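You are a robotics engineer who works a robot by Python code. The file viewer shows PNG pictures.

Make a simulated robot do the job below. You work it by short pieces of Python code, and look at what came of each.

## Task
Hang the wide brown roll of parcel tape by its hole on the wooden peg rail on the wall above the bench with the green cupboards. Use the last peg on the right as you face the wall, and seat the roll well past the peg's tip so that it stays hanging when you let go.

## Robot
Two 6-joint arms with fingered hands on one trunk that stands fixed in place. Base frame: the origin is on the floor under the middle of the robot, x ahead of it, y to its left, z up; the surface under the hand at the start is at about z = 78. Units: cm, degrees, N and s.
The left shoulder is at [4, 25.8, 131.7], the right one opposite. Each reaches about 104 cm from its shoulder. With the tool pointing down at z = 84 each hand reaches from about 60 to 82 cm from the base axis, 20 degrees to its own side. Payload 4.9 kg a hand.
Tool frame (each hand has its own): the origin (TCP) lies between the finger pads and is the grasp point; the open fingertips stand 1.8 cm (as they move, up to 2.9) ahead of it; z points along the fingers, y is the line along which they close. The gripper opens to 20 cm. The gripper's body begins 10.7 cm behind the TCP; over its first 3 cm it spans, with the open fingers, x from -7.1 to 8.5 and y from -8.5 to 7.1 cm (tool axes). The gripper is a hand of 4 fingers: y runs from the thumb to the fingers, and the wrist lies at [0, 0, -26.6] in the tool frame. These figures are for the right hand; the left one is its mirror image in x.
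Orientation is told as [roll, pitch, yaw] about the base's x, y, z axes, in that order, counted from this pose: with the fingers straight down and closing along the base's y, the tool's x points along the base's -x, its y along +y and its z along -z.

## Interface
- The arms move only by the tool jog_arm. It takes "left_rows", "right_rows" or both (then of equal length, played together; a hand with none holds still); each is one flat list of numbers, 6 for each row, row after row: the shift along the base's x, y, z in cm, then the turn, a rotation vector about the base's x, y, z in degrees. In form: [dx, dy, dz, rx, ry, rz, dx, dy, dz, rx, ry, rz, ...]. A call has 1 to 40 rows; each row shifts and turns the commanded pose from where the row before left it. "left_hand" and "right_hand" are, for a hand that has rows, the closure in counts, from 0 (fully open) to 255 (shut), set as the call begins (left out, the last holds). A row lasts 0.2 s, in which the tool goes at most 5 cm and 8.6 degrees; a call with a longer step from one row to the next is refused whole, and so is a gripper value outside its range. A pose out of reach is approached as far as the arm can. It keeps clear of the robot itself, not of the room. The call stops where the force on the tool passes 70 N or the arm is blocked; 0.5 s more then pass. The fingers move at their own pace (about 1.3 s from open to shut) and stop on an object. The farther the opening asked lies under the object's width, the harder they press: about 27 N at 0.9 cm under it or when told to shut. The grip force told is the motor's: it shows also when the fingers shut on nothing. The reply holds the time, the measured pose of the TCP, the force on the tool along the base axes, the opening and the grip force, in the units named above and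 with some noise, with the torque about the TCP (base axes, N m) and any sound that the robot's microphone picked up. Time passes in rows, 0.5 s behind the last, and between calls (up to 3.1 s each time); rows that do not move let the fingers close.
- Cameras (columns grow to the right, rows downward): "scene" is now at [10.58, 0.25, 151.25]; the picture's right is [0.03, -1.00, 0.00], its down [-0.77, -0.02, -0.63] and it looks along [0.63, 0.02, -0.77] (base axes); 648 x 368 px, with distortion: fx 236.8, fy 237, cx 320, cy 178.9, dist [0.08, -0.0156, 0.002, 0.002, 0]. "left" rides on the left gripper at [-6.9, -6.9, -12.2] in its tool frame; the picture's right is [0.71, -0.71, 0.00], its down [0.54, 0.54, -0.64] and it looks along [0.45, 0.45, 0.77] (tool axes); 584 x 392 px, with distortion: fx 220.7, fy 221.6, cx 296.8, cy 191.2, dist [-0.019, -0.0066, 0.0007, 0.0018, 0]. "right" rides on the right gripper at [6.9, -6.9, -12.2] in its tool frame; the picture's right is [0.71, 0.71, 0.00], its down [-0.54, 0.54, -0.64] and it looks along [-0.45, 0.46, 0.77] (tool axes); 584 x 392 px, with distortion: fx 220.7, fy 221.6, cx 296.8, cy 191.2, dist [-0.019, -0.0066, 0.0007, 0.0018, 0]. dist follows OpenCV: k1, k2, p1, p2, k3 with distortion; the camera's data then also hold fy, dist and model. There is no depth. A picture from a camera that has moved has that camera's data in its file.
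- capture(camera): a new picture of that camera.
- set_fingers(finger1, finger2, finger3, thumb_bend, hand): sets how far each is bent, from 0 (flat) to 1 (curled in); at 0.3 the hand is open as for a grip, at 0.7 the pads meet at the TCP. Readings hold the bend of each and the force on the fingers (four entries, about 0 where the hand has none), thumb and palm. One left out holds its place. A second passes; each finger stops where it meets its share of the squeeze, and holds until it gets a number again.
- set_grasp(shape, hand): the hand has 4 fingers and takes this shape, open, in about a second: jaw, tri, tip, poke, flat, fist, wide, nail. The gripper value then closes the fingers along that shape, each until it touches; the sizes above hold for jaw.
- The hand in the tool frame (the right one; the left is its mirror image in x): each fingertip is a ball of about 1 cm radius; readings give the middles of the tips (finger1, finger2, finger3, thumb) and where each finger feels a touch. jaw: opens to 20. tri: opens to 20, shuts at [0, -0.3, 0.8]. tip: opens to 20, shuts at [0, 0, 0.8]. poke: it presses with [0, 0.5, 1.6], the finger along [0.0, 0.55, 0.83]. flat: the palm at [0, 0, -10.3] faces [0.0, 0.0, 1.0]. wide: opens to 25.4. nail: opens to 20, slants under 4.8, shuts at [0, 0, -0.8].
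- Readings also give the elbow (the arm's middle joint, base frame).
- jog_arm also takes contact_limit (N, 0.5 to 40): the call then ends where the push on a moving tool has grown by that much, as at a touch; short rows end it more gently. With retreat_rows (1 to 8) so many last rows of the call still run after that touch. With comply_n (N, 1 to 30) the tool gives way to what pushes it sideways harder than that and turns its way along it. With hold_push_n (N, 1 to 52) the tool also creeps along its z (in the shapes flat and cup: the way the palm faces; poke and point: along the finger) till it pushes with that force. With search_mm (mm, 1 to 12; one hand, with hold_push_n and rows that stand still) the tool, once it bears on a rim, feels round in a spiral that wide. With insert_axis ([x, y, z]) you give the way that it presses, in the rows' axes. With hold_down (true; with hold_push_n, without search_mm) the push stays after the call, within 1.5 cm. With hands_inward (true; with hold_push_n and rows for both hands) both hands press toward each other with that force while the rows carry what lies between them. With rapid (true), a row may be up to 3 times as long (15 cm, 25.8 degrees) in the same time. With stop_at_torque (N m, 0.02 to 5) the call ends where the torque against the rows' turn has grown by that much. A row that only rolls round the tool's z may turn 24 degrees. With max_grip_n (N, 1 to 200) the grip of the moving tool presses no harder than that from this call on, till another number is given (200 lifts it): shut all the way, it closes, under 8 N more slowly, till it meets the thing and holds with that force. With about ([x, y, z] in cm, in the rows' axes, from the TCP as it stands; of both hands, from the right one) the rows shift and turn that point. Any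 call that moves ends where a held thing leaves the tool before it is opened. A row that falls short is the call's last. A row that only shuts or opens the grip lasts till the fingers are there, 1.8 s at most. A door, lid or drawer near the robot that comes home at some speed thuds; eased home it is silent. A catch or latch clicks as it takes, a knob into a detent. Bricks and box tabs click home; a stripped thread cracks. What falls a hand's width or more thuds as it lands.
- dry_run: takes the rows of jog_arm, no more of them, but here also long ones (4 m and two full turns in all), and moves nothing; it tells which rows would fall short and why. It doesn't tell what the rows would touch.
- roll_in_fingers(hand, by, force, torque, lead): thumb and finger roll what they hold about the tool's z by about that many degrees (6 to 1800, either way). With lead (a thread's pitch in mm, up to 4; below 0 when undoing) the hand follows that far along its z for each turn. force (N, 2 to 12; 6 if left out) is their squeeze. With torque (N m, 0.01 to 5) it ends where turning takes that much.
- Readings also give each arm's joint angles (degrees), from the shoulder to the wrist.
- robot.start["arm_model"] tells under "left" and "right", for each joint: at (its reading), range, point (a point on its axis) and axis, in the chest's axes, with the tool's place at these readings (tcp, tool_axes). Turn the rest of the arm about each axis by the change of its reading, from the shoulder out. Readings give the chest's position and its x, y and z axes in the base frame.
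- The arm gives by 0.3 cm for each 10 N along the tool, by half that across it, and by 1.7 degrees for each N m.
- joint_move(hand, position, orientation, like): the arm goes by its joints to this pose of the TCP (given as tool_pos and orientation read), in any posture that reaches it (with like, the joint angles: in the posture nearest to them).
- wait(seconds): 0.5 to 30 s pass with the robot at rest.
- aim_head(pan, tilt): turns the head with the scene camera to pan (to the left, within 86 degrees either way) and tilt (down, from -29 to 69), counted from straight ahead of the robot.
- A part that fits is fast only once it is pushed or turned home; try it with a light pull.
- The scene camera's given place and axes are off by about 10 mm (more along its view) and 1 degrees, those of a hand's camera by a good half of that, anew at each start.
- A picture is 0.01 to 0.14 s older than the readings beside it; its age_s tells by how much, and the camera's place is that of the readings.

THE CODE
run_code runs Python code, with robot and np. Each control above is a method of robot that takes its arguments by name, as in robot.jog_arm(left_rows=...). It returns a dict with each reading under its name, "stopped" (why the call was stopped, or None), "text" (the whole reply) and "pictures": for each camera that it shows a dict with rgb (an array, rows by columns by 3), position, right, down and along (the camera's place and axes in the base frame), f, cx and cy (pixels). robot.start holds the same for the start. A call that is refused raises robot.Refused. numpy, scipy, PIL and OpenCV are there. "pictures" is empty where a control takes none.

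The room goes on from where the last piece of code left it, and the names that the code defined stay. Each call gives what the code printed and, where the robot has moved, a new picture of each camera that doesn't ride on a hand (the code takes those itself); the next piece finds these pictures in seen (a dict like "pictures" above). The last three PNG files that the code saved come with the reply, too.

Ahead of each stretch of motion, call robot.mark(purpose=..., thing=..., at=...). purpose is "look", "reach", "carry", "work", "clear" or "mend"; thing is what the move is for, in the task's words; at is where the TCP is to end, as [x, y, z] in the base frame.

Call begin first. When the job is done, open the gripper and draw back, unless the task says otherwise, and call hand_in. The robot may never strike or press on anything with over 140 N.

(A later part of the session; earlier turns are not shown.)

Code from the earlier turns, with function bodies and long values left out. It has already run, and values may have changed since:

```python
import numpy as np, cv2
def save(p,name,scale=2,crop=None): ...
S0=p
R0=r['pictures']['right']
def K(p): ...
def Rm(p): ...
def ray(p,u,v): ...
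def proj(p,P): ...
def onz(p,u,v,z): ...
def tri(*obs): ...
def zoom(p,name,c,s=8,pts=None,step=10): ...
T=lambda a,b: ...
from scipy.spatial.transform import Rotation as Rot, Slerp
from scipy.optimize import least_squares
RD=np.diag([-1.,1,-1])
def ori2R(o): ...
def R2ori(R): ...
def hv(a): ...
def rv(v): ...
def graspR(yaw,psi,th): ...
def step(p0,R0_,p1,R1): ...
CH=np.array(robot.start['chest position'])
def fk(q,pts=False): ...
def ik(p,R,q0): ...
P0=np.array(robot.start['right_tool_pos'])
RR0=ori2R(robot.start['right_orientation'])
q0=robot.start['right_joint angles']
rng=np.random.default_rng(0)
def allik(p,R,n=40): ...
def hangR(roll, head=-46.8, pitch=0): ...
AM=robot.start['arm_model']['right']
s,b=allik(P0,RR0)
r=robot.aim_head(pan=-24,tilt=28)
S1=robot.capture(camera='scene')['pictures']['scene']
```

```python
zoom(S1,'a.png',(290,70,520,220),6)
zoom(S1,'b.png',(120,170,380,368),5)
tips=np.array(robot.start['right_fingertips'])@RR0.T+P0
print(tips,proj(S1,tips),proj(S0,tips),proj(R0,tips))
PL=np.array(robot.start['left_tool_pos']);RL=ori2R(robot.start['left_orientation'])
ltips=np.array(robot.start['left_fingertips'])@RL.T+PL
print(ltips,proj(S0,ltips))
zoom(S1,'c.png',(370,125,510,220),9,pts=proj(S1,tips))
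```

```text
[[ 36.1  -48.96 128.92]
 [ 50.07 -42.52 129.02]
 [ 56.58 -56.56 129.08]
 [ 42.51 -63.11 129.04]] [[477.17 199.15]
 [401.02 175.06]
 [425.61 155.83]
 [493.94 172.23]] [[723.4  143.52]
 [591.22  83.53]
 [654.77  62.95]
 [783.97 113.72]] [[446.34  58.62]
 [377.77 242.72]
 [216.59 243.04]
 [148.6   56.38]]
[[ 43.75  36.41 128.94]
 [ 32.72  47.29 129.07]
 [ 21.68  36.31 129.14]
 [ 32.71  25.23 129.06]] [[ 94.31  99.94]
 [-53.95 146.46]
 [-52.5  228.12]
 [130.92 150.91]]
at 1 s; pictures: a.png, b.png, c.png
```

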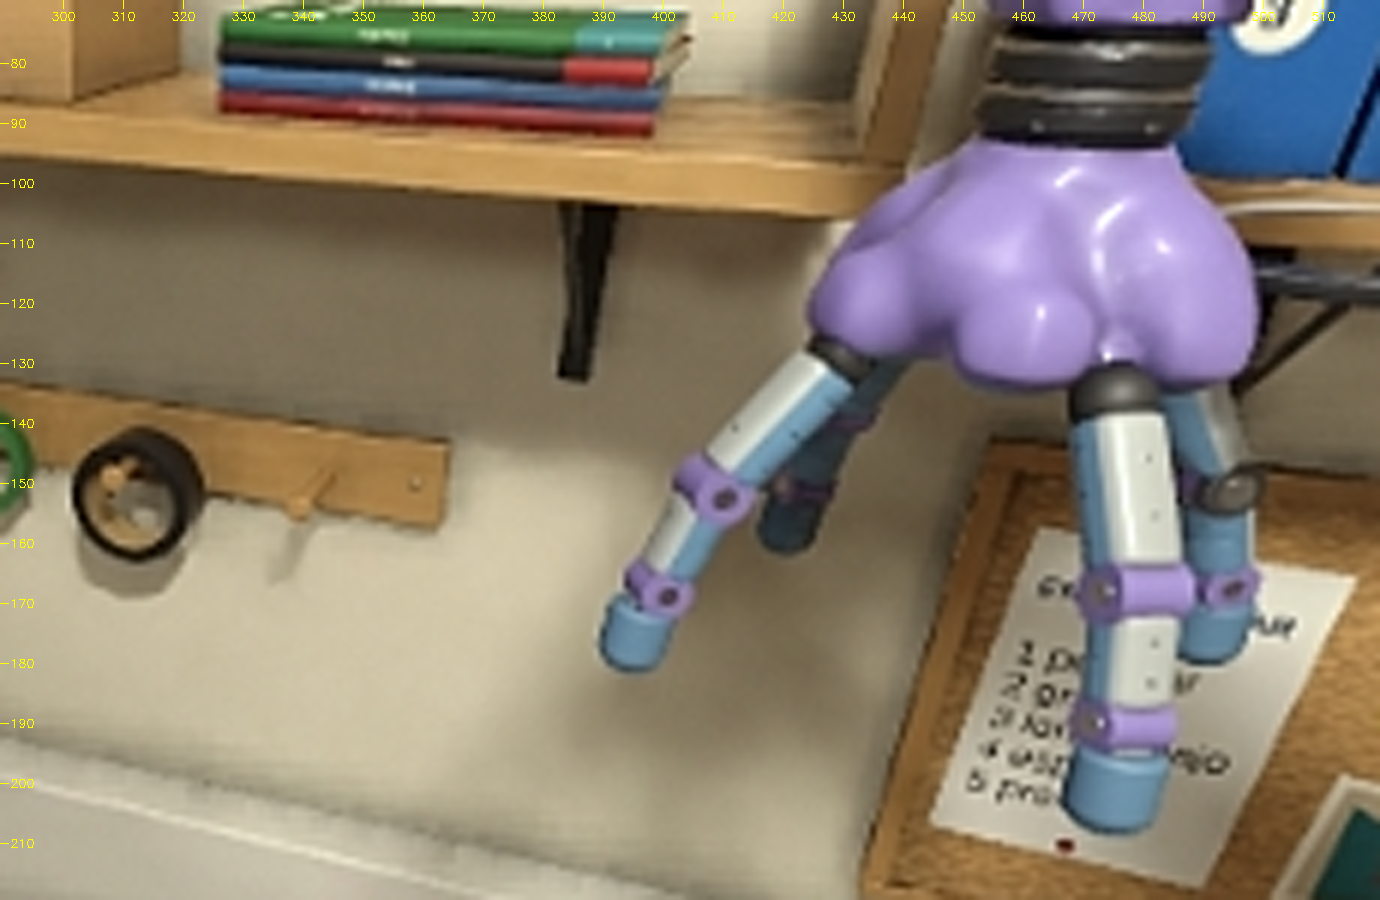

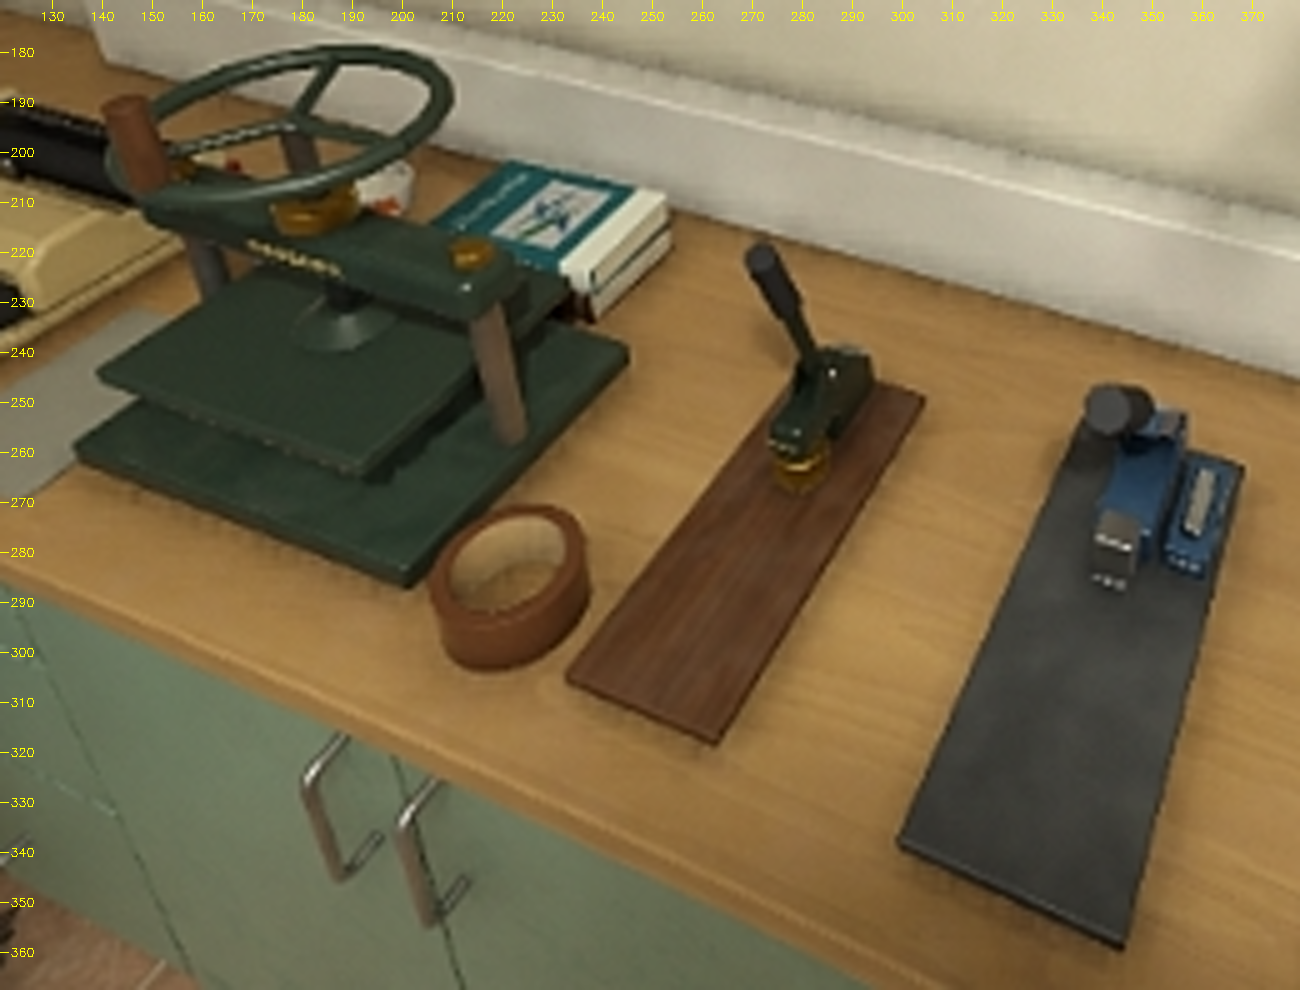

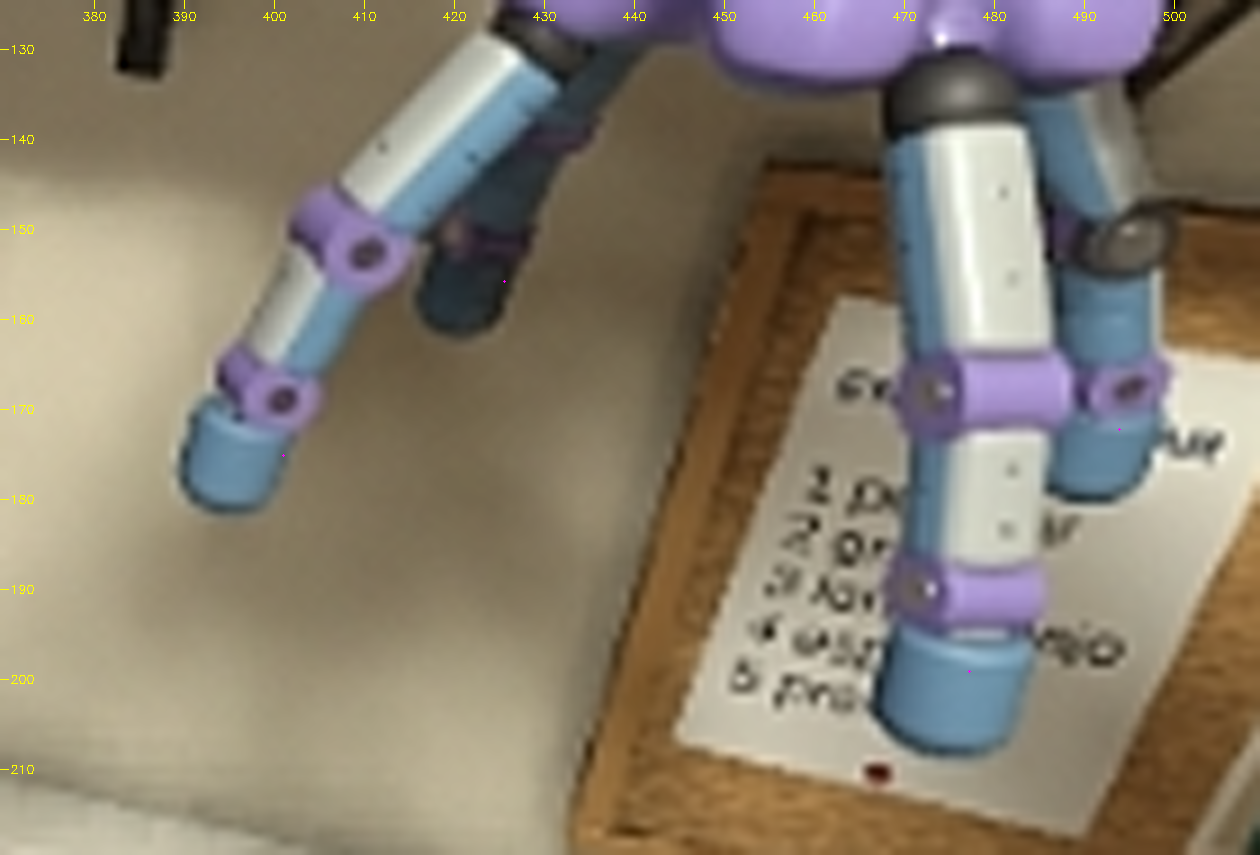

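```python
zoom(S0,'a.png',(40,60,140,170),8,pts=proj(S0,ltips[[0,3]]))
zoom(S0,'b.png',(560,40,648,110),10,pts=proj(S0,tips[[1]]))
zoom(R0,'c.png',(240,0,420,240),5)
```

```text
at 1 s; pictures: a.png, b.png, c.png
```

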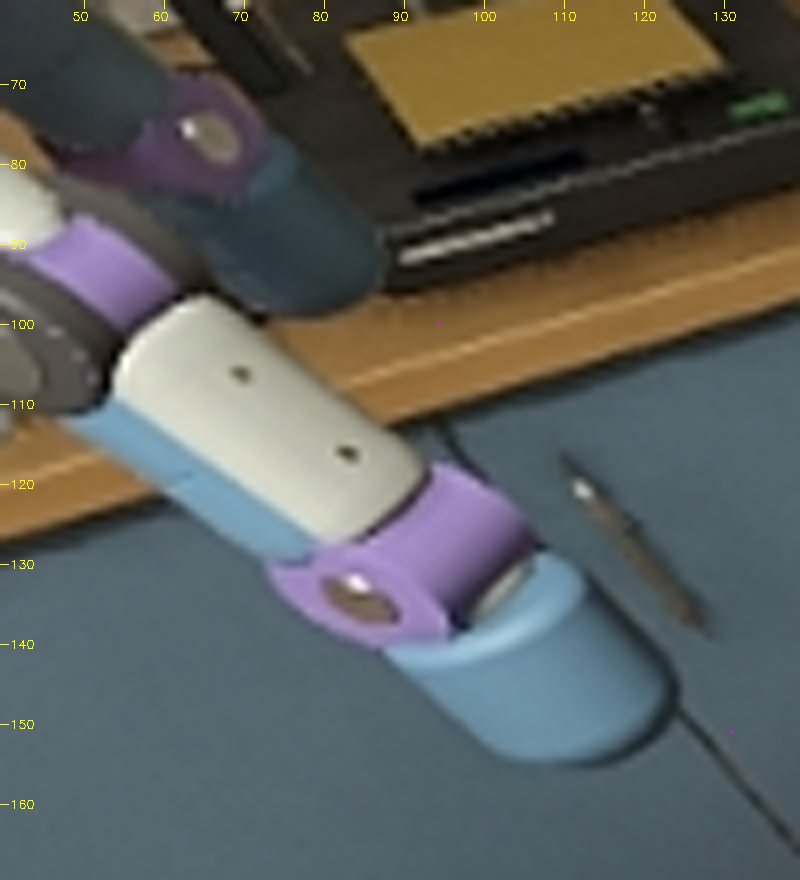

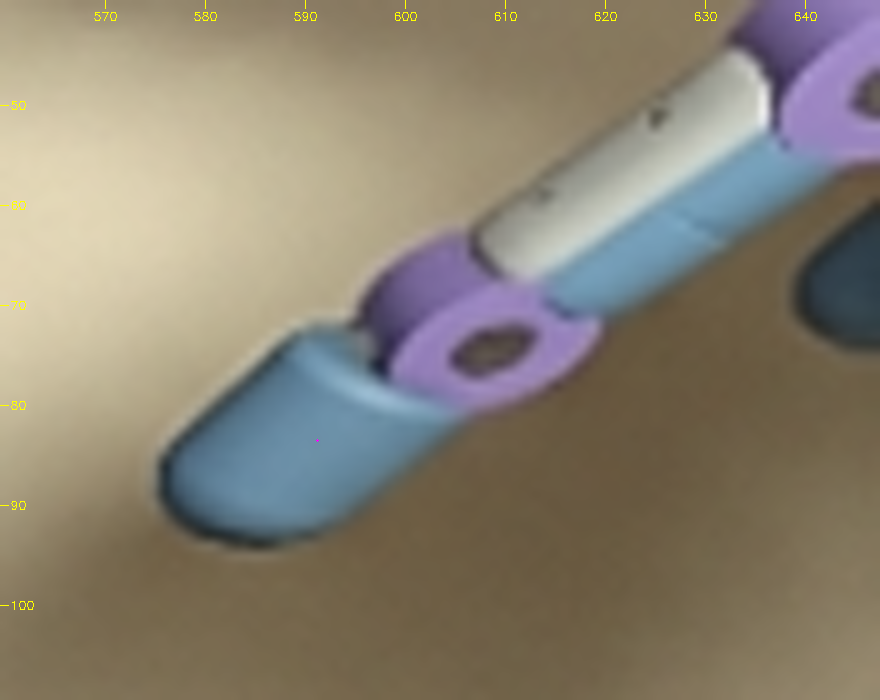

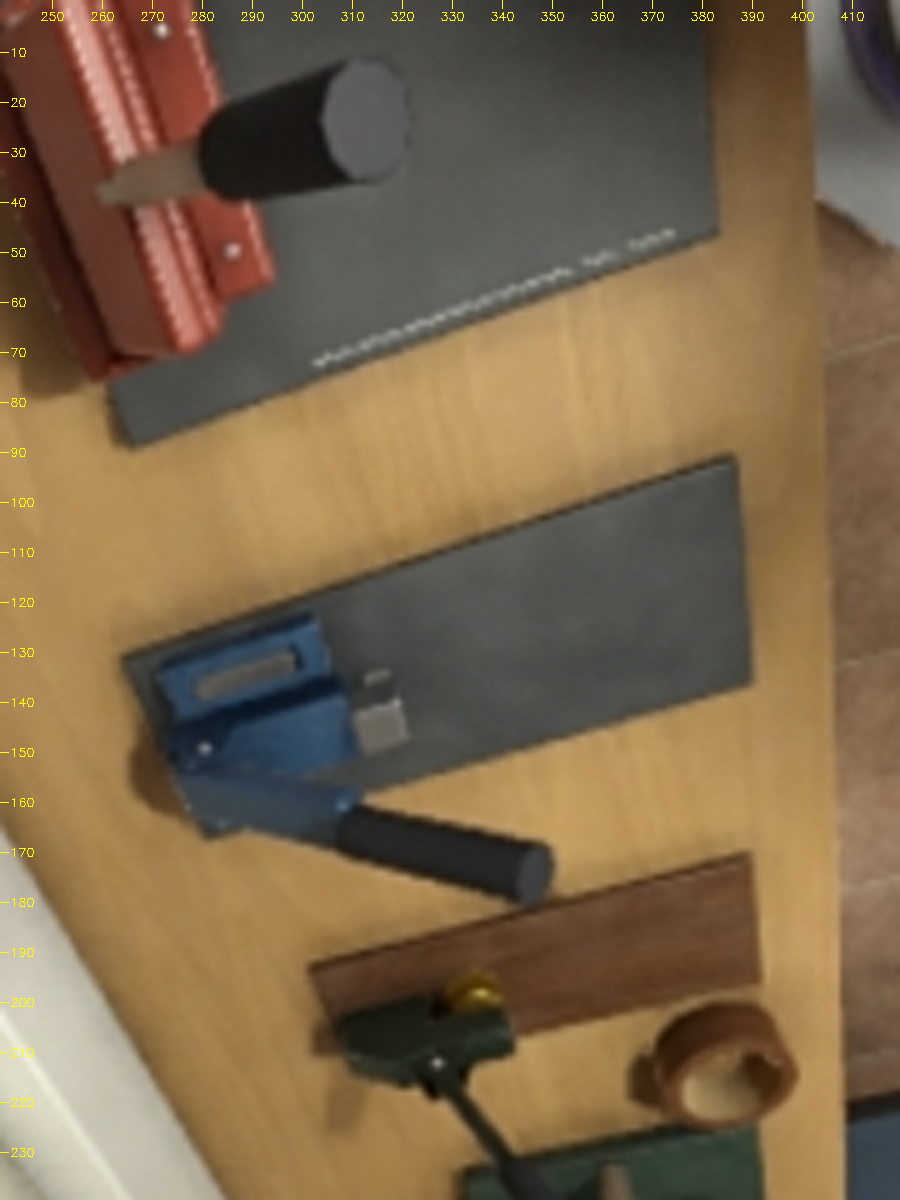

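```python
CAMS={'S0':(S0,'s'),'S1':(S1,'s'),'R0':(R0,'r')}
OBS={
'roll':{'S0':(318.8,156.8),'S1':(221,282),'R0':(385.3,215.8)},
'peg':{'S0':(492.3,48.7),'S1':(339.3,154),'R0':(234.5,301.3)},
'peg2':{'S0':(449.5,35.5),'S1':(308.3,148.8),'R0':(259.5,323)},
'railT':{'S0':(542,38),'S1':(363.8,143.8),'R0':(173,304.5)},
'railB':{'S0':(526,59),'S1':(362.2,157.2),'R0':(186,277.5)},
'b1':{'S0':(324.6,177.3),'S1':(233,305),'R0':(391.8,196)},
'b2':{'S0':(346,195),'S1':(263,317.5),'R0':(389.5,170.7)},
'b3':{'S0':(397.8,155),'S1':(304.3,249.2),'R0':(301.5,193)},
'h1':{'S0':(377.5,115),'S1':(271.7,221.3),'R0':(354.5,248)},
'm1':{'S0':(373.5,221.3),'S1':(299.5,337.7),'R0':(390,136.3)},
'm2':{'S0':(408,249),'S1':(344.3,358),'R0':(386.7,91.2)},
'm3':{'S0':(464,189),'S1':(368.3,263),'R0':(264,131)},
'pb':{'S0':(343,128.5),'S1':(245,239),'R0':(332.5,234)},
'h2':{'S0':(444,165.8),'S1':(341,251.5),'R0':(346.5,174.3)},
'h3':{'S0':(602,225),'S1':(455,266.5),'R0':(313,23.7)},
'g':{'S0':(414,24.5),'R0':(279,339.5)},
'rd':{'S0':(383,14.5),'R0':(293.5,350.5)},
'k1':{'S0':(489,218),'S1':(395,283.5),'R0':(266,89.3)},
'k2':{'S0':(441.7,278.5),'R0':(383.2,46.5)},
}
KNOWN=[('S1',tips[0],(475,200.5),1.5),('S1',tips[1],(395.3,175.7),1.5),('S1',tips[2],(420.8,156.7),1.5),('S1',tips[3],(490.6,174.2),1.5),
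('S0',tips[1],(586,85.5),2),('S0',ltips[0],(76,90),2.5),('S0',ltips[3],(110,143.5),3),
('R0',tips[0],(473,68),8),('R0',tips[1],(381,257),4),('R0',tips[2],(210,256),4),('R0',tips[3],(127,66),8)]
def corr(p,x):
    q=dict(p);R=Rm(p);q['position']=np.array(p['position'])+R.T@x[:3];R2=rv(x[3:])@R
    q['right'],q['down'],q['along']=R2;return q
def BA(verbose=True,known=None):
    known=KNOWN if known is None else known
    names=list(OBS)
    X0=[tri(*[(CAMS[c][0],*uv) for c,uv in OBS[n].items()])[0] for n in names]
    def cams(x): return {c:corr(p,x[:6] if k=='s' else x[6:12]) for c,(p,k) in CAMS.items()}
    def f(x):
        C=cams(x);r=[x[:6]/[1,1,1.5,1,1,1],x[6:12]/[.6,.6,.9,.6,.6,.6]]
        for i,n in enumerate(names):
            for c,uv in OBS[n].items(): r.append((proj(C[c],x[12+3*i:15+3*i])[0]-uv)/0.7)
        for c,P,uv,s in known: r.append((proj(C[c],P)[0]-uv)/s)
        return np.concatenate(r)
    s=least_squares(f,np.r_[np.zeros(12),np.ravel(X0)],loss='soft_l1');x=s.x
    cov=np.linalg.inv(s.jac.T@s.jac);sd=np.sqrt(np.diag(cov))
    C=cams(x);PT={n:x[12+3*i:15+3*i] for i,n in enumerate(names)}
    if verbose:
        print('scene',x[:6],'hand',x[6:12])
        for i,n in enumerate(names): print(n,PT[n],'sd',sd[12+3*i:15+3*i],'res',[round(float(np.linalg.norm(proj(C[c],PT[n])[0]-uv)),1) for c,uv in OBS[n].items()])
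        for c,P,uv,s_ in known: print(c,proj(C[c],P)[0]-uv)
    return x[:12],C,PT
XC,C,PT=BA()
```

```text
scene [ 0.82  0.3   1.47 -0.19 -0.66  1.12] hand [-0.04 -1.1   0.87  0.17 -0.43  0.3 ]
roll [78.95  0.95 81.63] sd [0.91 0.31 0.91] res [0.2, 0.3, 0.5]
peg [ 87.81 -48.14 119.39] sd [0.61 0.34 0.35] res [0.2, 0.5, 0.1]
peg2 [ 97.49 -39.02 119.35] sd [0.74 0.34 0.39] res [0.2, 0.4, 0.0]
railT [ 88.67 -59.93 121.91] sd [0.66 0.42 0.36] res [0.5, 0.3, 0.2]
railB [ 88.25 -59.47 116.34] sd [0.67 0.44 0.39] res [0.3, 0.1, 0.1]
b1 [70.76 -1.72 78.93] sd [0.8  0.28 0.91] res [0.2, 0.4, 1.0]
b2 [62.56 -9.86 78.88] sd [0.65 0.25 0.83] res [0.3, 0.2, 0.1]
b3 [ 84.73 -32.37  78.64] sd [0.87 0.4  0.84] res [0.3, 0.4, 0.5]
h1 [ 79.18 -18.28 102.03] sd [0.65 0.26 0.51] res [0.6, 0.3, 0.3]
m1 [ 52.26 -18.53  79.09] sd [0.5  0.25 0.74] res [0.6, 0.2, 0.7]
m2 [ 42.6  -28.    79.35] sd [0.4  0.26 0.65] res [1.1, 0.4, 0.1]
m3 [ 67.52 -53.36  79.  ] sd [0.59 0.47 0.72] res [0.6, 0.2, 0.8]
pb [100.12  -9.72  79.39] sd [1.23 0.38 1.02] res [0.5, 0.5, 1.7]
h2 [ 58.55 -34.55 100.66] sd [0.38 0.25 0.4 ] res [0.3, 0.4, 0.1]
h3 [ 37.83 -54.58 107.58] sd [0.21 0.25 0.27] res [0.5, 0.6, 0.2]
g [106.68 -29.79 119.43] sd [0.93 0.35 0.45] res [0.5, 0.5]
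rd [116.52 -20.57 119.1 ] sd [1.14 0.36 0.5 ] res [0.0, 0.0]
k1 [ 55.88 -57.04  79.15] sd [0.45 0.44 0.65] res [0.5, 0.3, 0.3]
k2 [ 34.89 -35.51  79.51] sd [0.33 0.29 0.62] res [0.2, 0.2]
S1 [-1.69  1.34]
S1 [1.28 0.27]
S1 [1.19 0.45]
S1 [-0.04  0.77]
S0 [5.13 0.08]
S0 [-1.28 -0.56]
S0 [-0.56 -0.23]
R0 [-15.1    3.15]
R0 [-1.67 -0.56]
R0 [1.55 0.27]
R0 [ 8.05 -0.08]
at 1 s; pictures: none, as the robot has not moved
```

```python
HEAD=-45.7;N=hv(HEAD);A=hv(HEAD+90)
def onw(p,u,v,w):
    o,d=ray(p,u,v);return o+d*(w-o@N)/(d@N)
W=lambda P:np.array([P@N,P@A,P[2]])
for n in PT: print(n,W(PT[n]))
c=C['S1']
b=onw(c,420,86.5,106.6);print('shelf back',W(b))
for uv in [(420,96),(300,87.5),(200,80),(50,66),(600,106.5)]: print('shelf front',W(onz(c,*uv,b[2])))
print('bracket bottom',W(onw(c,385,133,106)),W(onw(c,284,120,106)))
print('peg root',W(onw(c,343.5,149.5,104.6)),W(onw(C['S0'],504.7,41,104.6)))
print('TCP',W(P0))
for uv,z in [((323,101),97),((298,62),104),((274,55),108)]: pass
print('nut',W(tri((C['S0'],323,101),(C['S1'],214,220))[0]),'pillar',W(onz(C['S0'],322,137,80)))
print('press corner',W(onz(C['S0'],303,155,78)))
for uv in [(303,176),(322,200),(366,239)]: print('edge',W(onz(C['S0'],*uv,78)))
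```

```text
roll [54.46 57.17 81.63]
peg [ 95.78  29.22 119.39]
peg2 [ 96.01  42.52 119.35]
railT [104.82  21.6  121.91]
railB [104.2   21.63 116.34]
b1 [50.65 49.44 78.93]
b2 [50.75 37.88 78.88]
b3 [82.34 38.04 78.64]
h1 [ 68.38  43.9  102.03]
m1 [49.76 24.46 79.09]
m2 [49.79 10.93 79.35]
m3 [85.35 11.05 79.  ]
pb [76.89 64.87 79.39]
h2 [ 65.62  17.77 100.66]
h3 [ 65.49 -11.05 107.58]
g [ 95.82  55.54 119.43]
rd [ 96.1   69.03 119.1 ]
k1 [79.85  0.16 79.15]
k2 [49.78  0.17 79.51]
shelf back [106.6    5.5  144.08]
shelf front [ 84.92   4.86 144.08]
shelf front [ 85.16  40.44 144.08]
shelf front [ 81.2   76.77 144.08]
shelf front [ 76.55 148.06 144.08]
shelf front [ 83.36 -28.86 144.08]
bracket bottom [106.    14.29 127.02] [106.    58.86 127.11]
peg root [104.6   29.94 118.24] [104.6   29.44 119.02]
TCP [ 70.12  -3.7  129.85]
nut [66.81 68.8  96.19] pillar [64.99 66.66 80.  ]
press corner [52.6  65.09 78.  ]
edge [45.11 56.04 78.  ]
edge [43.02 42.61 78.  ]
edge [43.47 22.01 78.  ]
at 1 s; pictures: none, as the robot has not moved
```

```python
def handpts(p,R,rad=12):
    L=[[rad*np.cos(a),rad*np.sin(a),1.5] for a in np.arange(4)*np.pi/2]+[[9*np.cos(a),9*np.sin(a),-13] for a in np.arange(8)*np.pi/4]+[[9,-9,-13]]
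    return np.array(L)@R.T+p
def simj(qa,qb,show=False):
    pa=fk(qa)[0];pb=fk(qb)[0];dev=0;wm=0;zm=999;ws=0
    for t in np.linspace(0,1,21):
        q=qa+(qb-qa)*t;p,R,J=fk(q,True)
        s=np.clip((p-pa)@(pb-pa)/((pb-pa)@(pb-pa)),0,1);d=np.linalg.norm(p-pa-s*(pb-pa));dev=max(dev,d)
        H=np.vstack([handpts(p,R),J[3:]+5*N]);w=H@N;wm=max(wm,w.max());zm=min(zm,H[:,2].min())
        if (H[:,2]>135).any(): ws=max(ws,w[H[:,2]>135].max())
        if show: print(round(t,2),p,R[:,2],'el',J[3],'wr',J[5])
    return dict(dev=round(dev,1),wmax=round(wm,1),wshelf=round(ws,1),zmin=round(zm,1))
q0=np.array(q0)
starts={'now':q0}
for p in ([38,-40,128],[34,-36,126],[36,-38,120],[33,-36,115]):
    q,e=ik(np.array(p,float),RR0,q0);print(p,q,e);
    if e<.1: starts[str(p)]=q
for tp,th in (([60,-12,118],30),([62,-12,112],25),([66,-6,105],18),([58,-22,118],45),([70,-2,95],16)):
    R=graspR(-5,20,th);s,b=allik(np.array(tp,float),R,14)
    print('target',tp,th,'none' if not s else '',b[1])
    for q in s:
        print('  ',q)
        for k,qs in starts.items(): print('       ',k,simj(qs,q))
```

```text
[38, -40, 128] [ 15.43 132.75   0.   121.59 -76.38 100.29 101.95] 1.4994102455465896e-14
[34, -36, 126] [ 20.46 132.03   0.   131.05 -74.56  97.79 109.82] 2.3137233513263048e-14
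[36, -38, 120] [ 17.19 111.68   0.   132.1  -97.2  108.07 114.06] 3.1255175362483096e-14
[33, -36, 115] [  18.69   90.      0.    139.53 -122.32  129.75  114.33] 1.0184793641686152
target [60, -12, 118] 30 none 4.200346581749501
target [62, -12, 112] 25 none 1.9423555295158368
target [66, -6, 105] 18 none 1.8963017851601334
target [58, -22, 118] 45  6.088221381431157e-14
   [  27.66   11.84    0.    133.03   89.81 -150.14   -2.05]
        now {'dev': np.float64(26.5), 'wmax': np.float64(90.9), 'wshelf': np.float64(90.8), 'zmin': np.float64(100.8)}
        [38, -40, 128] {'dev': np.float64(32.9), 'wmax': np.float64(83.1), 'wshelf': np.float64(83.1), 'zmin': np.float64(100.8)}
        [34, -36, 126] {'dev': np.float64(35.4), 'wmax': np.float64(80.7), 'wshelf': np.float64(80.7), 'zmin': np.float64(100.8)}
        [36, -38, 120] {'dev': np.float64(36.4), 'wmax': np.float64(80.2), 'wshelf': np.float64(80.2), 'zmin': np.float64(100.8)}
   [ 27.66  11.83   0.   133.03 145.92 150.15  54.06]
        now {'dev': np.float64(33.6), 'wmax': np.float64(88.2), 'wshelf': np.float64(86.9), 'zmin': np.float64(100.8)}
        [38, -40, 128] {'dev': np.float64(37.1), 'wmax': np.float64(84.1), 'wshelf': np.float64(84.1), 'zmin': np.float64(100.8)}
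        [34, -36, 126] {'dev': np.float64(39.3), 'wmax': np.float64(82.6), 'wshelf': np.float64(82.6), 'zmin': np.float64(100.8)}
        [36, -38, 120] {'dev': np.float64(40.7), 'wmax': np.float64(82.0), 'wshelf': np.float64(81.5), 'zmin': np.float64(100.8)}
target [70, -2, 95] 16 none 1.8099094233803403
at 1 s; pictures: none, as the robot has not moved
```

```python
from scipy.optimize import minimize
AX=np.array(AM['axis'],float);PTS=np.array(AM['point'],float);AT=np.array(AM['at'])
def fkb(Q):
    n=len(Q);R=np.tile(np.eye(3),(n,1,1));t=np.zeros((n,3));J=[]
    for i in range(7):
        J.append(R@PTS[i]+t+CH)
        if i==2: continue
        Ri=Rot.from_rotvec(np.outer(np.radians(Q[:,i]-AT[i]),AX[i]/np.linalg.norm(AX[i]))).as_matrix()
        t=t+np.einsum('nij,nj->ni',R,PTS[i]-Ri@PTS[i]);R=R@Ri
    return R@np.array(AM['tcp'])+t+CH,R@np.array(AM['tool_axes']).T,np.stack(J,1)
HP=handpts(np.zeros(3),np.eye(3),12)
idx=[0,1,3,4,5,6]
def full(x): q=np.zeros(7);q[idx]=x;return q
RG=graspR(-5,20,15);PG=np.array([78.6,1.0,80.8])-1.9*RG[:,2]
qg,e=ik(PG,RG,[50,-21,0,36,13,-88,-42]);print(qg,e)
for d in ([-2,-1,8],[-2,-2,10],[-3,-3,12],[-4,-5,16]):
    print(d,ik(PG+d,RG,qg))
qp,e=ik(PG+[-2.5,-2,11],RG,qg)
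def evalp(qa,qb,show=False):
    t=np.linspace(0,1,11)[:,None]
    Q=np.vstack([q0+(qa-q0)*t,(qa+(qb-qa)*np.linspace(0,1,21)[:,None])[1:],(qb+(qp-qb)*t)[1:]])
    p,R,J=fkb(Q);H=np.einsum('nij,kj->nki',R,HP)+p[:,None]
    Ln=np.linalg.norm(np.diff(p,axis=0),axis=1).sum()
    rot=np.degrees(Rot.from_matrix(R[1:]@R[:-1].transpose(0,2,1)).magnitude()).sum()
    pa,pb=p[10],p[30];s=np.clip((p[10:31]-pa)@(pb-pa)/((pb-pa)@(pb-pa)),0,1)
    dev=np.linalg.norm(p[10:31]-pa-s[:,None]*(pb-pa),axis=1).max()
    sink=min(pa[2],pb[2])-p[10:31,2].min()
    w=(H@N).max(1);w0=w[0]
    d=dict(L=Ln,rot=rot,dev=dev,sink=sink,wup=(w[1:11]-w0+np.arange(1,11)*.8).max(),wj=w[10:31].max(),zj=H[:31,:,2].min(),wa=pa@N,xmin=p[:,0].min())
    if show:
        for i in range(0,len(Q),2): print(i,Q[i],p[i],R[i][:,2],'el',J[i,3],'wmax',round(w[i],1),'zmin',round(H[i,:,2].min(),1))
    return d
def cost(x):
    d=evalp(full(x[:6]),full(x[6:]));h=lambda v:max(v,0)**2
    return d['L']+.2*d['rot']+h(d['dev']-9)+h(d['sink']-1)*2+h(d['wup'])+h(d['wj']-66)+h(108-d['zj'])+h(d['wa']-52)+h(40-d['xmin'])
bnds=[(-60,160),(108,143),(20,138),(-155,155),(30,150),(-160,160),(-60,160),(-18,65),(20,138),(-155,155),(-140,-30),(-160,160)]
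best=None
for k in range(6):
    x0=np.array([15,125,125,-70,45,80,30,20,105,-10,-60,0.])+rng.normal(0,12,12)*(k>0)
    s=minimize(cost,x0,bounds=bnds,method='SLSQP',options=dict(maxiter=150))
    print(round(s.fun,1),s.x)
    if best is None or s.fun<best.fun: best=s
qa,qb=full(best.x[:6]),full(best.x[6:]);print(evalp(qa,qb,True))
```

```text
[ 52.23 -19.75   0.    34.35  14.52 -87.17 -43.51] 4.2278624304291387e-14
[-2, -1, 8] (array([  46.5 ,  -21.85,    0.  ,   55.25,   20.88, -107.4 ,  -37.96]), np.float64(3.600766438161854e-13))
[-2, -2, 10] (array([  46.79,  -21.4 ,    0.  ,   57.95,   23.34, -111.44,  -36.77]), np.float64(5.397819001696131e-14))
[-3, -3, 12] (array([  45.35,  -21.57,    0.  ,   63.46,   25.94, -117.24,  -35.  ]), np.float64(1.5448940327324623e-11))
[-4, -5, 16] (array([  45.37,  -20.96,    0.  ,   69.95,   32.01, -127.05,  -30.97]), np.float64(4.1072236988883254e-11))
136.4 [ -5.27 143.   124.88   6.02  30.    67.86  -9.88  -5.62 138.    40.75
 -31.48 -60.99]
136.4 [ -5.28 143.   124.89   5.78  30.    68.53  -9.87  -5.8  138.    40.75
 -31.49 -61.34]
136.4 [ -5.27 143.   124.88   6.02  30.    67.87  -9.88  -5.64 138.    40.74
 -31.48 -60.98]
136.4 [ -5.28 143.   124.88   6.02  30.    67.97  -9.88  -5.68 138.    40.62
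 -31.45 -60.96]
136.4 [ -5.28 143.   124.88   6.03  30.    67.85  -9.88  -5.62 138.    40.75
 -31.48 -60.99]
136.4 [ -5.27 143.   124.88   6.03  30.    67.85  -9.87  -5.6  138.    40.8
 -31.49 -61.01]
0 [  1.8 130.9   0.   97.  -82.5 105.5  82. ] [ 46.44 -52.86 129.78] [ 0. -0. -1.] el [  6.51 -54.06 156.15] wmax 81.1 zmin 128.3
2 [  0.38 133.32   0.   102.58 -64.79  90.4   79.17] [ 48.78 -44.49 127.66] [ 0.08  0.17 -0.98] el [  7.11 -53.   157.25] wmax 75.7 zmin 124.0
4 [ -1.03 135.74   0.   108.15 -47.09  75.3   76.34] [ 50.45 -36.14 126.36] [ 0.15  0.35 -0.92] el [  7.76 -51.89 158.28] wmax 71.9 zmin 120.7
6 [ -2.45 138.16   0.   113.73 -29.38  60.2   73.51] [ 51.82 -28.81 125.74] [ 0.23  0.5  -0.84] el [  8.46 -50.74 159.26] wmax 68.2 zmin 118.5
8 [ -3.86 140.58   0.   119.3  -11.67  45.1   70.68] [ 53.17 -23.33 125.25] [ 0.32  0.59 -0.74] el [  9.21 -49.55 160.16] wmax 65.2 zmin 116.9
10 [ -5.28 143.     0.   124.88   6.03  30.    67.85] [ 54.46 -20.26 124.06] [ 0.44  0.6  -0.67] el [ 10.01 -48.31 161.  ] wmax 62.9 zmin 115.1
12 [ -5.74 128.14   0.   126.19   9.51  23.85  54.97] [ 55.66 -19.99 124.99] [ 0.51  0.71 -0.49] el [  9.57 -55.2  154.22] wmax 64.0 zmin 115.4
14 [ -6.2  113.28   0.   127.5   12.98  17.7   42.08] [ 56.76 -20.23 125.75] [ 0.58  0.75 -0.3 ] el [  8.85 -60.13 145.93] wmax 64.7 zmin 116.0
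16 [ -6.66  98.41   0.   128.81  16.45  11.56  29.2 ] [ 57.72 -20.82 126.14] [ 0.65  0.75 -0.13] el [  7.89 -62.77 136.66] wmax 65.1 zmin 115.3
18 [ -7.12  83.55   0.   130.13  19.92   5.41  16.32] [ 58.49 -21.53 126.09] [0.72 0.69 0.02] el [  6.73 -62.93 127.05] wmax 65.3 zmin 113.1
20 [ -7.58  68.69   0.   131.44  23.39  -0.74   3.43] [ 59.06 -22.14 125.62] [0.78 0.61 0.13] el [  5.46 -60.62 117.74] wmax 66.0 zmin 111.3
22 [ -8.04  53.83   0.   132.75  26.86  -6.89  -9.45] [ 59.41 -22.42 124.85] [0.83 0.52 0.21] el [  4.17 -55.98 109.35] wmax 66.2 zmin 109.7
24 [ -8.5   38.96   0.   134.06  30.33 -13.04 -22.34] [ 59.57 -22.25 124.  ] [0.87 0.42 0.25] el [  2.95 -49.32 102.44] wmax 66.2 zmin 108.5
26 [ -8.96  24.1    0.   135.38  33.81 -19.19 -35.22] [ 59.55 -21.61 123.33] [0.9  0.33 0.27] el [  1.93 -41.09  97.46] wmax 65.6 zmin 107.6
28 [ -9.42   9.24   0.   136.69  37.28 -25.33 -48.1 ] [ 59.4  -20.59 123.09] [0.93 0.26 0.27] el [  1.21 -31.84  94.75] wmax 64.7 zmin 107.4
30 [ -9.88  -5.62   0.   138.    40.75 -31.48 -60.99] [ 59.15 -19.39 123.47] [0.94 0.21 0.27] el [  0.86 -22.19  94.47] wmax 63.5 zmin 107.8
32 [  1.35  -8.88   0.   122.45  37.42 -47.98 -55.95] [ 68.44 -15.26 113.1 ] [ 0.96  0.29 -0.03] el [  8.14 -20.09  94.83] wmax 67.8 zmin 100.9
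34 [ 12.57 -12.13   0.   106.9   34.1  -64.48 -50.91] [ 74.59 -10.43 104.19] [ 0.87  0.35 -0.34] el [ 15.14 -18.01  96.72] wmax 69.5 zmin 95.1
36 [ 23.79 -15.38   0.    91.35  30.77 -80.97 -45.87] [77.43 -5.72 97.6 ] [ 0.7   0.36 -0.62] el [ 21.51 -15.95 100.02] wmax 68.5 zmin 89.7
38 [ 35.01 -18.63   0.    75.8   27.44 -97.47 -40.83] [77.44 -2.32 93.94] [ 0.47  0.28 -0.84] el [ 26.97 -13.93 104.53] wmax 65.7 zmin 87.9
40 [  46.23  -21.89    0.     60.25   24.12 -113.97  -35.79] [75.64 -1.17 93.64] [ 0.24  0.09 -0.97] el [ 31.27 -11.94 110.03] wmax 62.8 zmin 89.4
{'L': np.float64(87.96820166200348), 'rot': np.float64(238.91578980541433), 'dev': np.float64(3.3827836922543897), 'sink': np.float64(0.3775263313963677), 'wup': np.float64(-1.942979130071248), 'wj': np.float64(66.20744602427324), 'zj': np.float64(107.39636859973044), 'wa': np.float64(52.53618006628667), 'xmin': np.float64(46.439449878391954)}
at 1 s; pictures: none, as the robot has not moved
```

```python
def cost(x):
    qa,qb=full(x[:6]),full(x[6:])
    d=evalp(qa,qb);h=lambda v:max(v,0)**2
    pb,Rb,_=fkb(qb[None])
    return d['L']+.2*d['rot']+h(d['dev']-8)+h(d['sink']-1)*2+h(d['wup'])+h(d['wj']-65)+h(106-d['zj'])+h(d['wa']-52)+h(40-d['xmin'])+h(pb[0]@N-52)
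bnds=[(-60,160),(108,141),(20,134),(-155,155),(35,150),(-160,160),(2,160),(5,65),(20,134),(-155,155),(-140,-55),(-160,160)]
s=minimize(cost,np.array([0,140,125,0,35,68,3,6,130,30,-56,-50.]),bounds=bnds,method='SLSQP',options=dict(maxiter=200))
qa,qb=full(s.x[:6]),full(s.x[6:]);print(evalp(qa,qb,True))
def rows_from(p,R):
    out=[]
    for i in range(1,len(p)): out+=step(p[i-1],R[i-1],p[i],R[i])
    a=np.array(out).reshape(-1,6);print('rows',len(a),'max step',np.linalg.norm(a[:,:3],axis=1).max().round(2),np.linalg.norm(a[:,3:],axis=1).max().round(2))
    return [float(v) for v in out]
def ease(n,k=0.6):
    t=np.linspace(0,1,n+1);return (1-k)*t+k*(1-np.cos(np.pi*t))/2
p,R,J=fkb(q0+(qa-q0)*ease(12)[:,None])
rows1=rows_from(p,R)
print(robot.dry_run(right_rows=rows1)['text'])
```

```text
0 [  1.8 130.9   0.   97.  -82.5 105.5  82. ] [ 46.44 -52.86 129.78] [ 0. -0. -1.] el [  6.51 -54.06 156.15] wmax 81.1 zmin 128.3
2 [ -3.48 126.32   0.   104.05 -51.65  91.4   57.66] [ 46.57 -37.47 124.25] [-0.04  0.5  -0.87] el [  8.61 -55.92 153.48] wmax 72.6 zmin 117.0
4 [ -8.75 121.74   0.   111.09 -20.81  77.3   33.33] [ 46.68 -25.24 125.16] [-0.02  0.86 -0.51] el [ 10.23 -57.59 150.53] wmax 65.7 zmin 115.2
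6 [-14.03 117.16   0.   118.14  10.04  63.2    8.99] [ 49.14 -18.9  128.01] [ 0.15  0.98 -0.13] el [ 11.31 -59.05 147.35] wmax 62.8 zmin 117.2
8 [-19.3  112.58   0.   125.18  40.89  49.1  -15.34] [ 53.04 -17.65 127.33] [0.43 0.9  0.07] el [ 11.83 -60.31 144.06] wmax 62.6 zmin 113.7
10 [-24.58 108.     0.   132.23  71.73  35.   -39.68] [ 54.61 -17.94 120.88] [0.65 0.76 0.01] el [ 11.78 -61.34 140.74] wmax 61.0 zmin 108.3
12 [-20.94  97.7    0.   132.41  70.94  21.28 -38.59] [ 55.31 -19.24 119.82] [ 0.68  0.73 -0.04] el [  8.85 -62.83 135.12] wmax 61.9 zmin 107.7
14 [-17.29  87.4    0.   132.58  70.14   7.55 -37.5 ] [ 56.1  -20.24 118.67] [ 0.72  0.69 -0.08] el [  6.63 -63.13 129.03] wmax 62.9 zmin 107.0
16 [-13.65  77.1    0.   132.76  69.35  -6.17 -36.41] [ 56.93 -20.89 117.51] [ 0.75  0.65 -0.12] el [  5.22 -62.23 122.75] wmax 63.8 zmin 106.4
18 [-10.    66.8    0.   132.94  68.55 -19.89 -35.33] [ 57.77 -21.13 116.4 ] [ 0.77  0.61 -0.16] el [  4.67 -60.15 116.57] wmax 64.5 zmin 106.0
20 [ -6.36  56.5    0.   133.12  67.76 -33.62 -34.24] [ 58.57 -20.95 115.44] [ 0.79  0.58 -0.21] el [  4.98 -56.97 110.79] wmax 64.9 zmin 105.7
22 [ -2.72  46.2    0.   133.29  66.96 -47.34 -33.15] [ 59.28 -20.34 114.69] [ 0.8   0.54 -0.25] el [  6.05 -52.79 105.66] wmax 65.0 zmin 105.7
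24 [  0.93  35.9    0.   133.47  66.17 -61.06 -32.06] [ 59.84 -19.3  114.24] [ 0.8   0.52 -0.3 ] el [  7.77 -47.73 101.45] wmax 64.7 zmin 105.7
26 [  4.57  25.6    0.   133.65  65.37 -74.79 -30.97] [ 60.2  -17.88 114.13] [ 0.79  0.5  -0.35] el [  9.95 -41.98  98.33] wmax 64.0 zmin 105.6
28 [  8.22  15.3    0.   133.82  64.57 -88.51 -29.89] [ 60.29 -16.15 114.44] [ 0.78  0.49 -0.39] el [ 12.39 -35.7   96.46] wmax 62.9 zmin 106.0
30 [  11.86    5.      0.    134.     63.78 -102.24  -28.8 ] [ 60.08 -14.2  115.17] [ 0.76  0.48 -0.44] el [ 14.85 -29.1   95.91] wmax 61.3 zmin 106.7
32 [  18.73   -0.38    0.    119.25   55.85 -104.58  -30.2 ] [ 67.36 -15.23 109.62] [ 0.72  0.39 -0.57] el [ 19.09 -25.6   97.33] wmax 67.8 zmin 101.7
34 [  25.61   -5.75    0.    104.5    47.91 -106.93  -31.59] [ 72.48 -13.96 104.16] [ 0.64  0.33 -0.7 ] el [ 23.   -22.11  99.55] wmax 70.9 zmin 96.9
36 [  32.48  -11.13    0.     89.75   39.98 -109.27  -32.99] [ 75.47 -10.68  99.41] [ 0.51  0.27 -0.81] el [ 26.43 -18.65 102.49] wmax 70.7 zmin 93.2
38 [  39.36  -16.51    0.     75.     32.05 -111.62  -34.39] [76.45 -6.11 95.84] [ 0.38  0.2  -0.9 ] el [ 29.22 -15.25 106.03] wmax 67.7 zmin 90.6
40 [  46.23  -21.89    0.     60.25   24.12 -113.97  -35.79] [75.64 -1.17 93.64] [ 0.24  0.09 -0.97] el [ 31.27 -11.94 110.03] wmax 62.8 zmin 89.4
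{'L': np.float64(97.9409394491521), 'rot': np.float64(231.3926975989803), 'dev': np.float64(5.656819427192122), 'sink': np.float64(1.0354874740696687), 'wup': np.float64(-4.03159076299296), 'wj': np.float64(65.02508427549706), 'zj': np.float64(105.6221763166583), 'wa': np.float64(50.97956357771509), 'xmin': np.float64(46.417051650823474)}
rows 12 max step 6.6 17.8
every row is in reach
right fingertips at the last pose, as now bent (base frame): [[48.3, -11.5, 114.7], [50.4, -13.3, 129.9], [62.0, -23.1, 127.1], [59.9, -21.3, 111.9]]
at 1 s; pictures: scene
```

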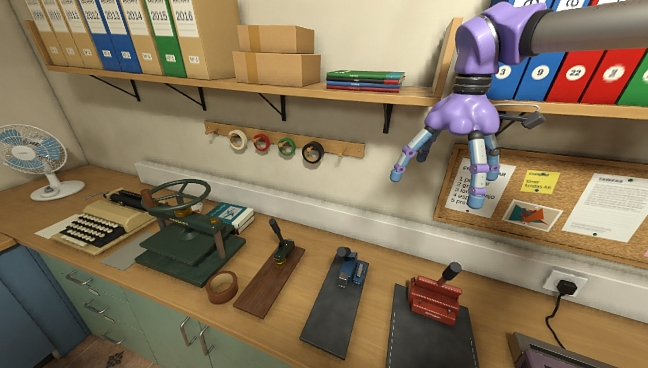

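```python
cost0=cost
def cost2(x):
    qa,qb=full(x[:6]),full(x[6:])
    tr=np.sqrt((qa-q0)**2+25).sum()+np.sqrt((qb-qa)**2+25).sum()+np.sqrt((qp-qb)**2+25).sum()
    return cost0(x)+.15*tr+.05*np.abs(qa-q0).max()
s=minimize(cost2,np.array([-4,141,124,0,35,68,3,6,130,30,-56,-50.]),bounds=bnds,method='SLSQP',options=dict(maxiter=200))
qa,qb=full(s.x[:6]),full(s.x[6:]);print(evalp(qa,qb,True))
p,R,J=fkb(q0+(qa-q0)*ease(14,.5)[:,None])
rows1=rows_from(p,R)
print(robot.dry_run(right_rows=rows1)['text'])
```

```text
0 [  1.8 130.9   0.   97.  -82.5 105.5  82. ] [ 46.44 -52.86 129.78] [ 0. -0. -1.] el [  6.51 -54.06 156.15] wmax 81.1 zmin 128.3
2 [ -2.67 126.32   0.   104.04 -54.16  91.4   59.6 ] [ 46.77 -38.46 124.31] [-0.03  0.46 -0.89] el [  8.3  -55.92 153.55] wmax 73.1 zmin 117.5
4 [ -7.13 121.74   0.   111.08 -25.83  77.3   37.21] [ 46.66 -26.41 124.61] [-0.01  0.81 -0.58] el [  9.69 -57.59 150.69] wmax 66.2 zmin 115.0
6 [-11.6  117.16   0.   118.12   2.51  63.2   14.81] [ 48.2  -19.21 127.34] [ 0.12  0.97 -0.22] el [ 10.64 -59.05 147.65] wmax 62.5 zmin 117.9
8 [-16.06 112.58   0.   125.15  30.84  49.1   -7.59] [ 51.2  -16.69 127.95] [0.34 0.94 0.02] el [ 11.12 -60.31 144.48] wmax 61.4 zmin 115.0
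10 [-20.53 108.     0.   132.19  59.18  35.   -29.99] [ 53.01 -16.23 123.84] [0.56 0.83 0.03] el [ 11.12 -61.34 141.27] wmax 60.0 zmin 110.8
12 [-17.88  97.7    0.   132.37  59.13  23.12 -30.69] [ 54.51 -18.06 122.93] [0.63 0.78 0.01] el [  8.66 -62.83 135.37] wmax 61.4 zmin 110.0
14 [-15.24  87.4    0.   132.55  59.08  11.24 -31.39] [ 55.92 -19.59 121.87] [ 0.7   0.72 -0.  ] el [  6.72 -63.13 129.13] wmax 62.4 zmin 109.2
16 [-12.59  77.1    0.   132.73  59.03  -0.64 -32.09] [ 57.22 -20.72 120.69] [ 0.75  0.66 -0.02] el [  5.38 -62.23 122.77] wmax 63.4 zmin 108.2
18 [ -9.95  66.8    0.   132.92  58.98 -12.52 -32.79] [ 58.38 -21.38 119.45] [ 0.79  0.61 -0.05] el [  4.69 -60.15 116.57] wmax 64.8 zmin 107.4
20 [ -7.3   56.5    0.   133.1   58.93 -24.41 -33.49] [ 59.36 -21.49 118.22] [ 0.83  0.56 -0.08] el [  4.63 -56.97 110.77] wmax 65.5 zmin 106.6
22 [ -4.66  46.2    0.   133.28  58.88 -36.29 -34.19] [ 60.15 -21.01 117.08] [ 0.85  0.52 -0.12] el [  5.17 -52.79 105.61] wmax 65.7 zmin 106.0
24 [ -2.01  35.9    0.   133.46  58.84 -48.17 -34.89] [ 60.72 -19.93 116.15] [ 0.85  0.49 -0.16] el [  6.21 -47.73 101.29] wmax 65.5 zmin 105.7
26 [  0.63  25.6    0.   133.64  58.79 -60.05 -35.59] [ 61.04 -18.27 115.5 ] [ 0.85  0.48 -0.21] el [  7.65 -41.98  98.  ] wmax 64.8 zmin 105.7
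28 [  3.28  15.3    0.   133.82  58.74 -71.93 -36.29] [ 61.09 -16.09 115.24] [ 0.84  0.49 -0.25] el [  9.33 -35.7   95.87] wmax 63.4 zmin 106.2
30 [  5.92   5.     0.   134.    58.69 -83.81 -37.  ] [ 60.81 -13.5  115.44] [ 0.81  0.5  -0.29] el [ 11.1  -29.1   94.98] wmax 61.5 zmin 106.7
32 [ 13.98  -0.38   0.   119.25  51.78 -89.84 -36.75] [ 68.21 -14.62 108.78] [ 0.78  0.42 -0.46] el [ 16.2 -25.6  96.2] wmax 68.0 zmin 100.2
34 [ 22.05  -5.75   0.   104.5   44.86 -95.87 -36.51] [ 73.27 -13.34 102.75] [ 0.69  0.36 -0.63] el [ 20.97 -22.11  98.43] wmax 71.1 zmin 94.9
36 [  30.11  -11.13    0.     89.75   37.95 -101.9   -36.27] [ 76.06 -10.05  97.98] [ 0.56  0.3  -0.78] el [ 25.2  -18.65 101.59] wmax 70.7 zmin 91.3
38 [  38.17  -16.51    0.     75.     31.03 -107.93  -36.03] [76.73 -5.65 94.89] [ 0.4   0.22 -0.89] el [ 28.69 -15.25 105.51] wmax 67.6 zmin 89.5
40 [  46.23  -21.89    0.     60.25   24.12 -113.97  -35.79] [75.64 -1.17 93.64] [ 0.24  0.09 -0.97] el [ 31.27 -11.94 110.03] wmax 62.8 zmin 89.4
{'L': np.float64(99.13601081258912), 'rot': np.float64(235.0860177038045), 'dev': np.float64(7.1194702482205505), 'sink': np.float64(0.20036886919064045), 'wup': np.float64(-3.8095715901249863), 'wj': np.float64(65.74899198208871), 'zj': np.float64(105.64886452810327), 'wa': np.float64(48.639469619471235), 'xmin': np.float64(46.439449878391954)}
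rows 14 max step 5.27 14.05
every row is in reach
right fingertips at the last pose, as now bent (base frame): [[46.5, -10.6, 117.0], [47.6, -11.8, 132.3], [60.3, -20.4, 130.8], [59.3, -19.2, 115.4]]
at 1 s; pictures: scene
```

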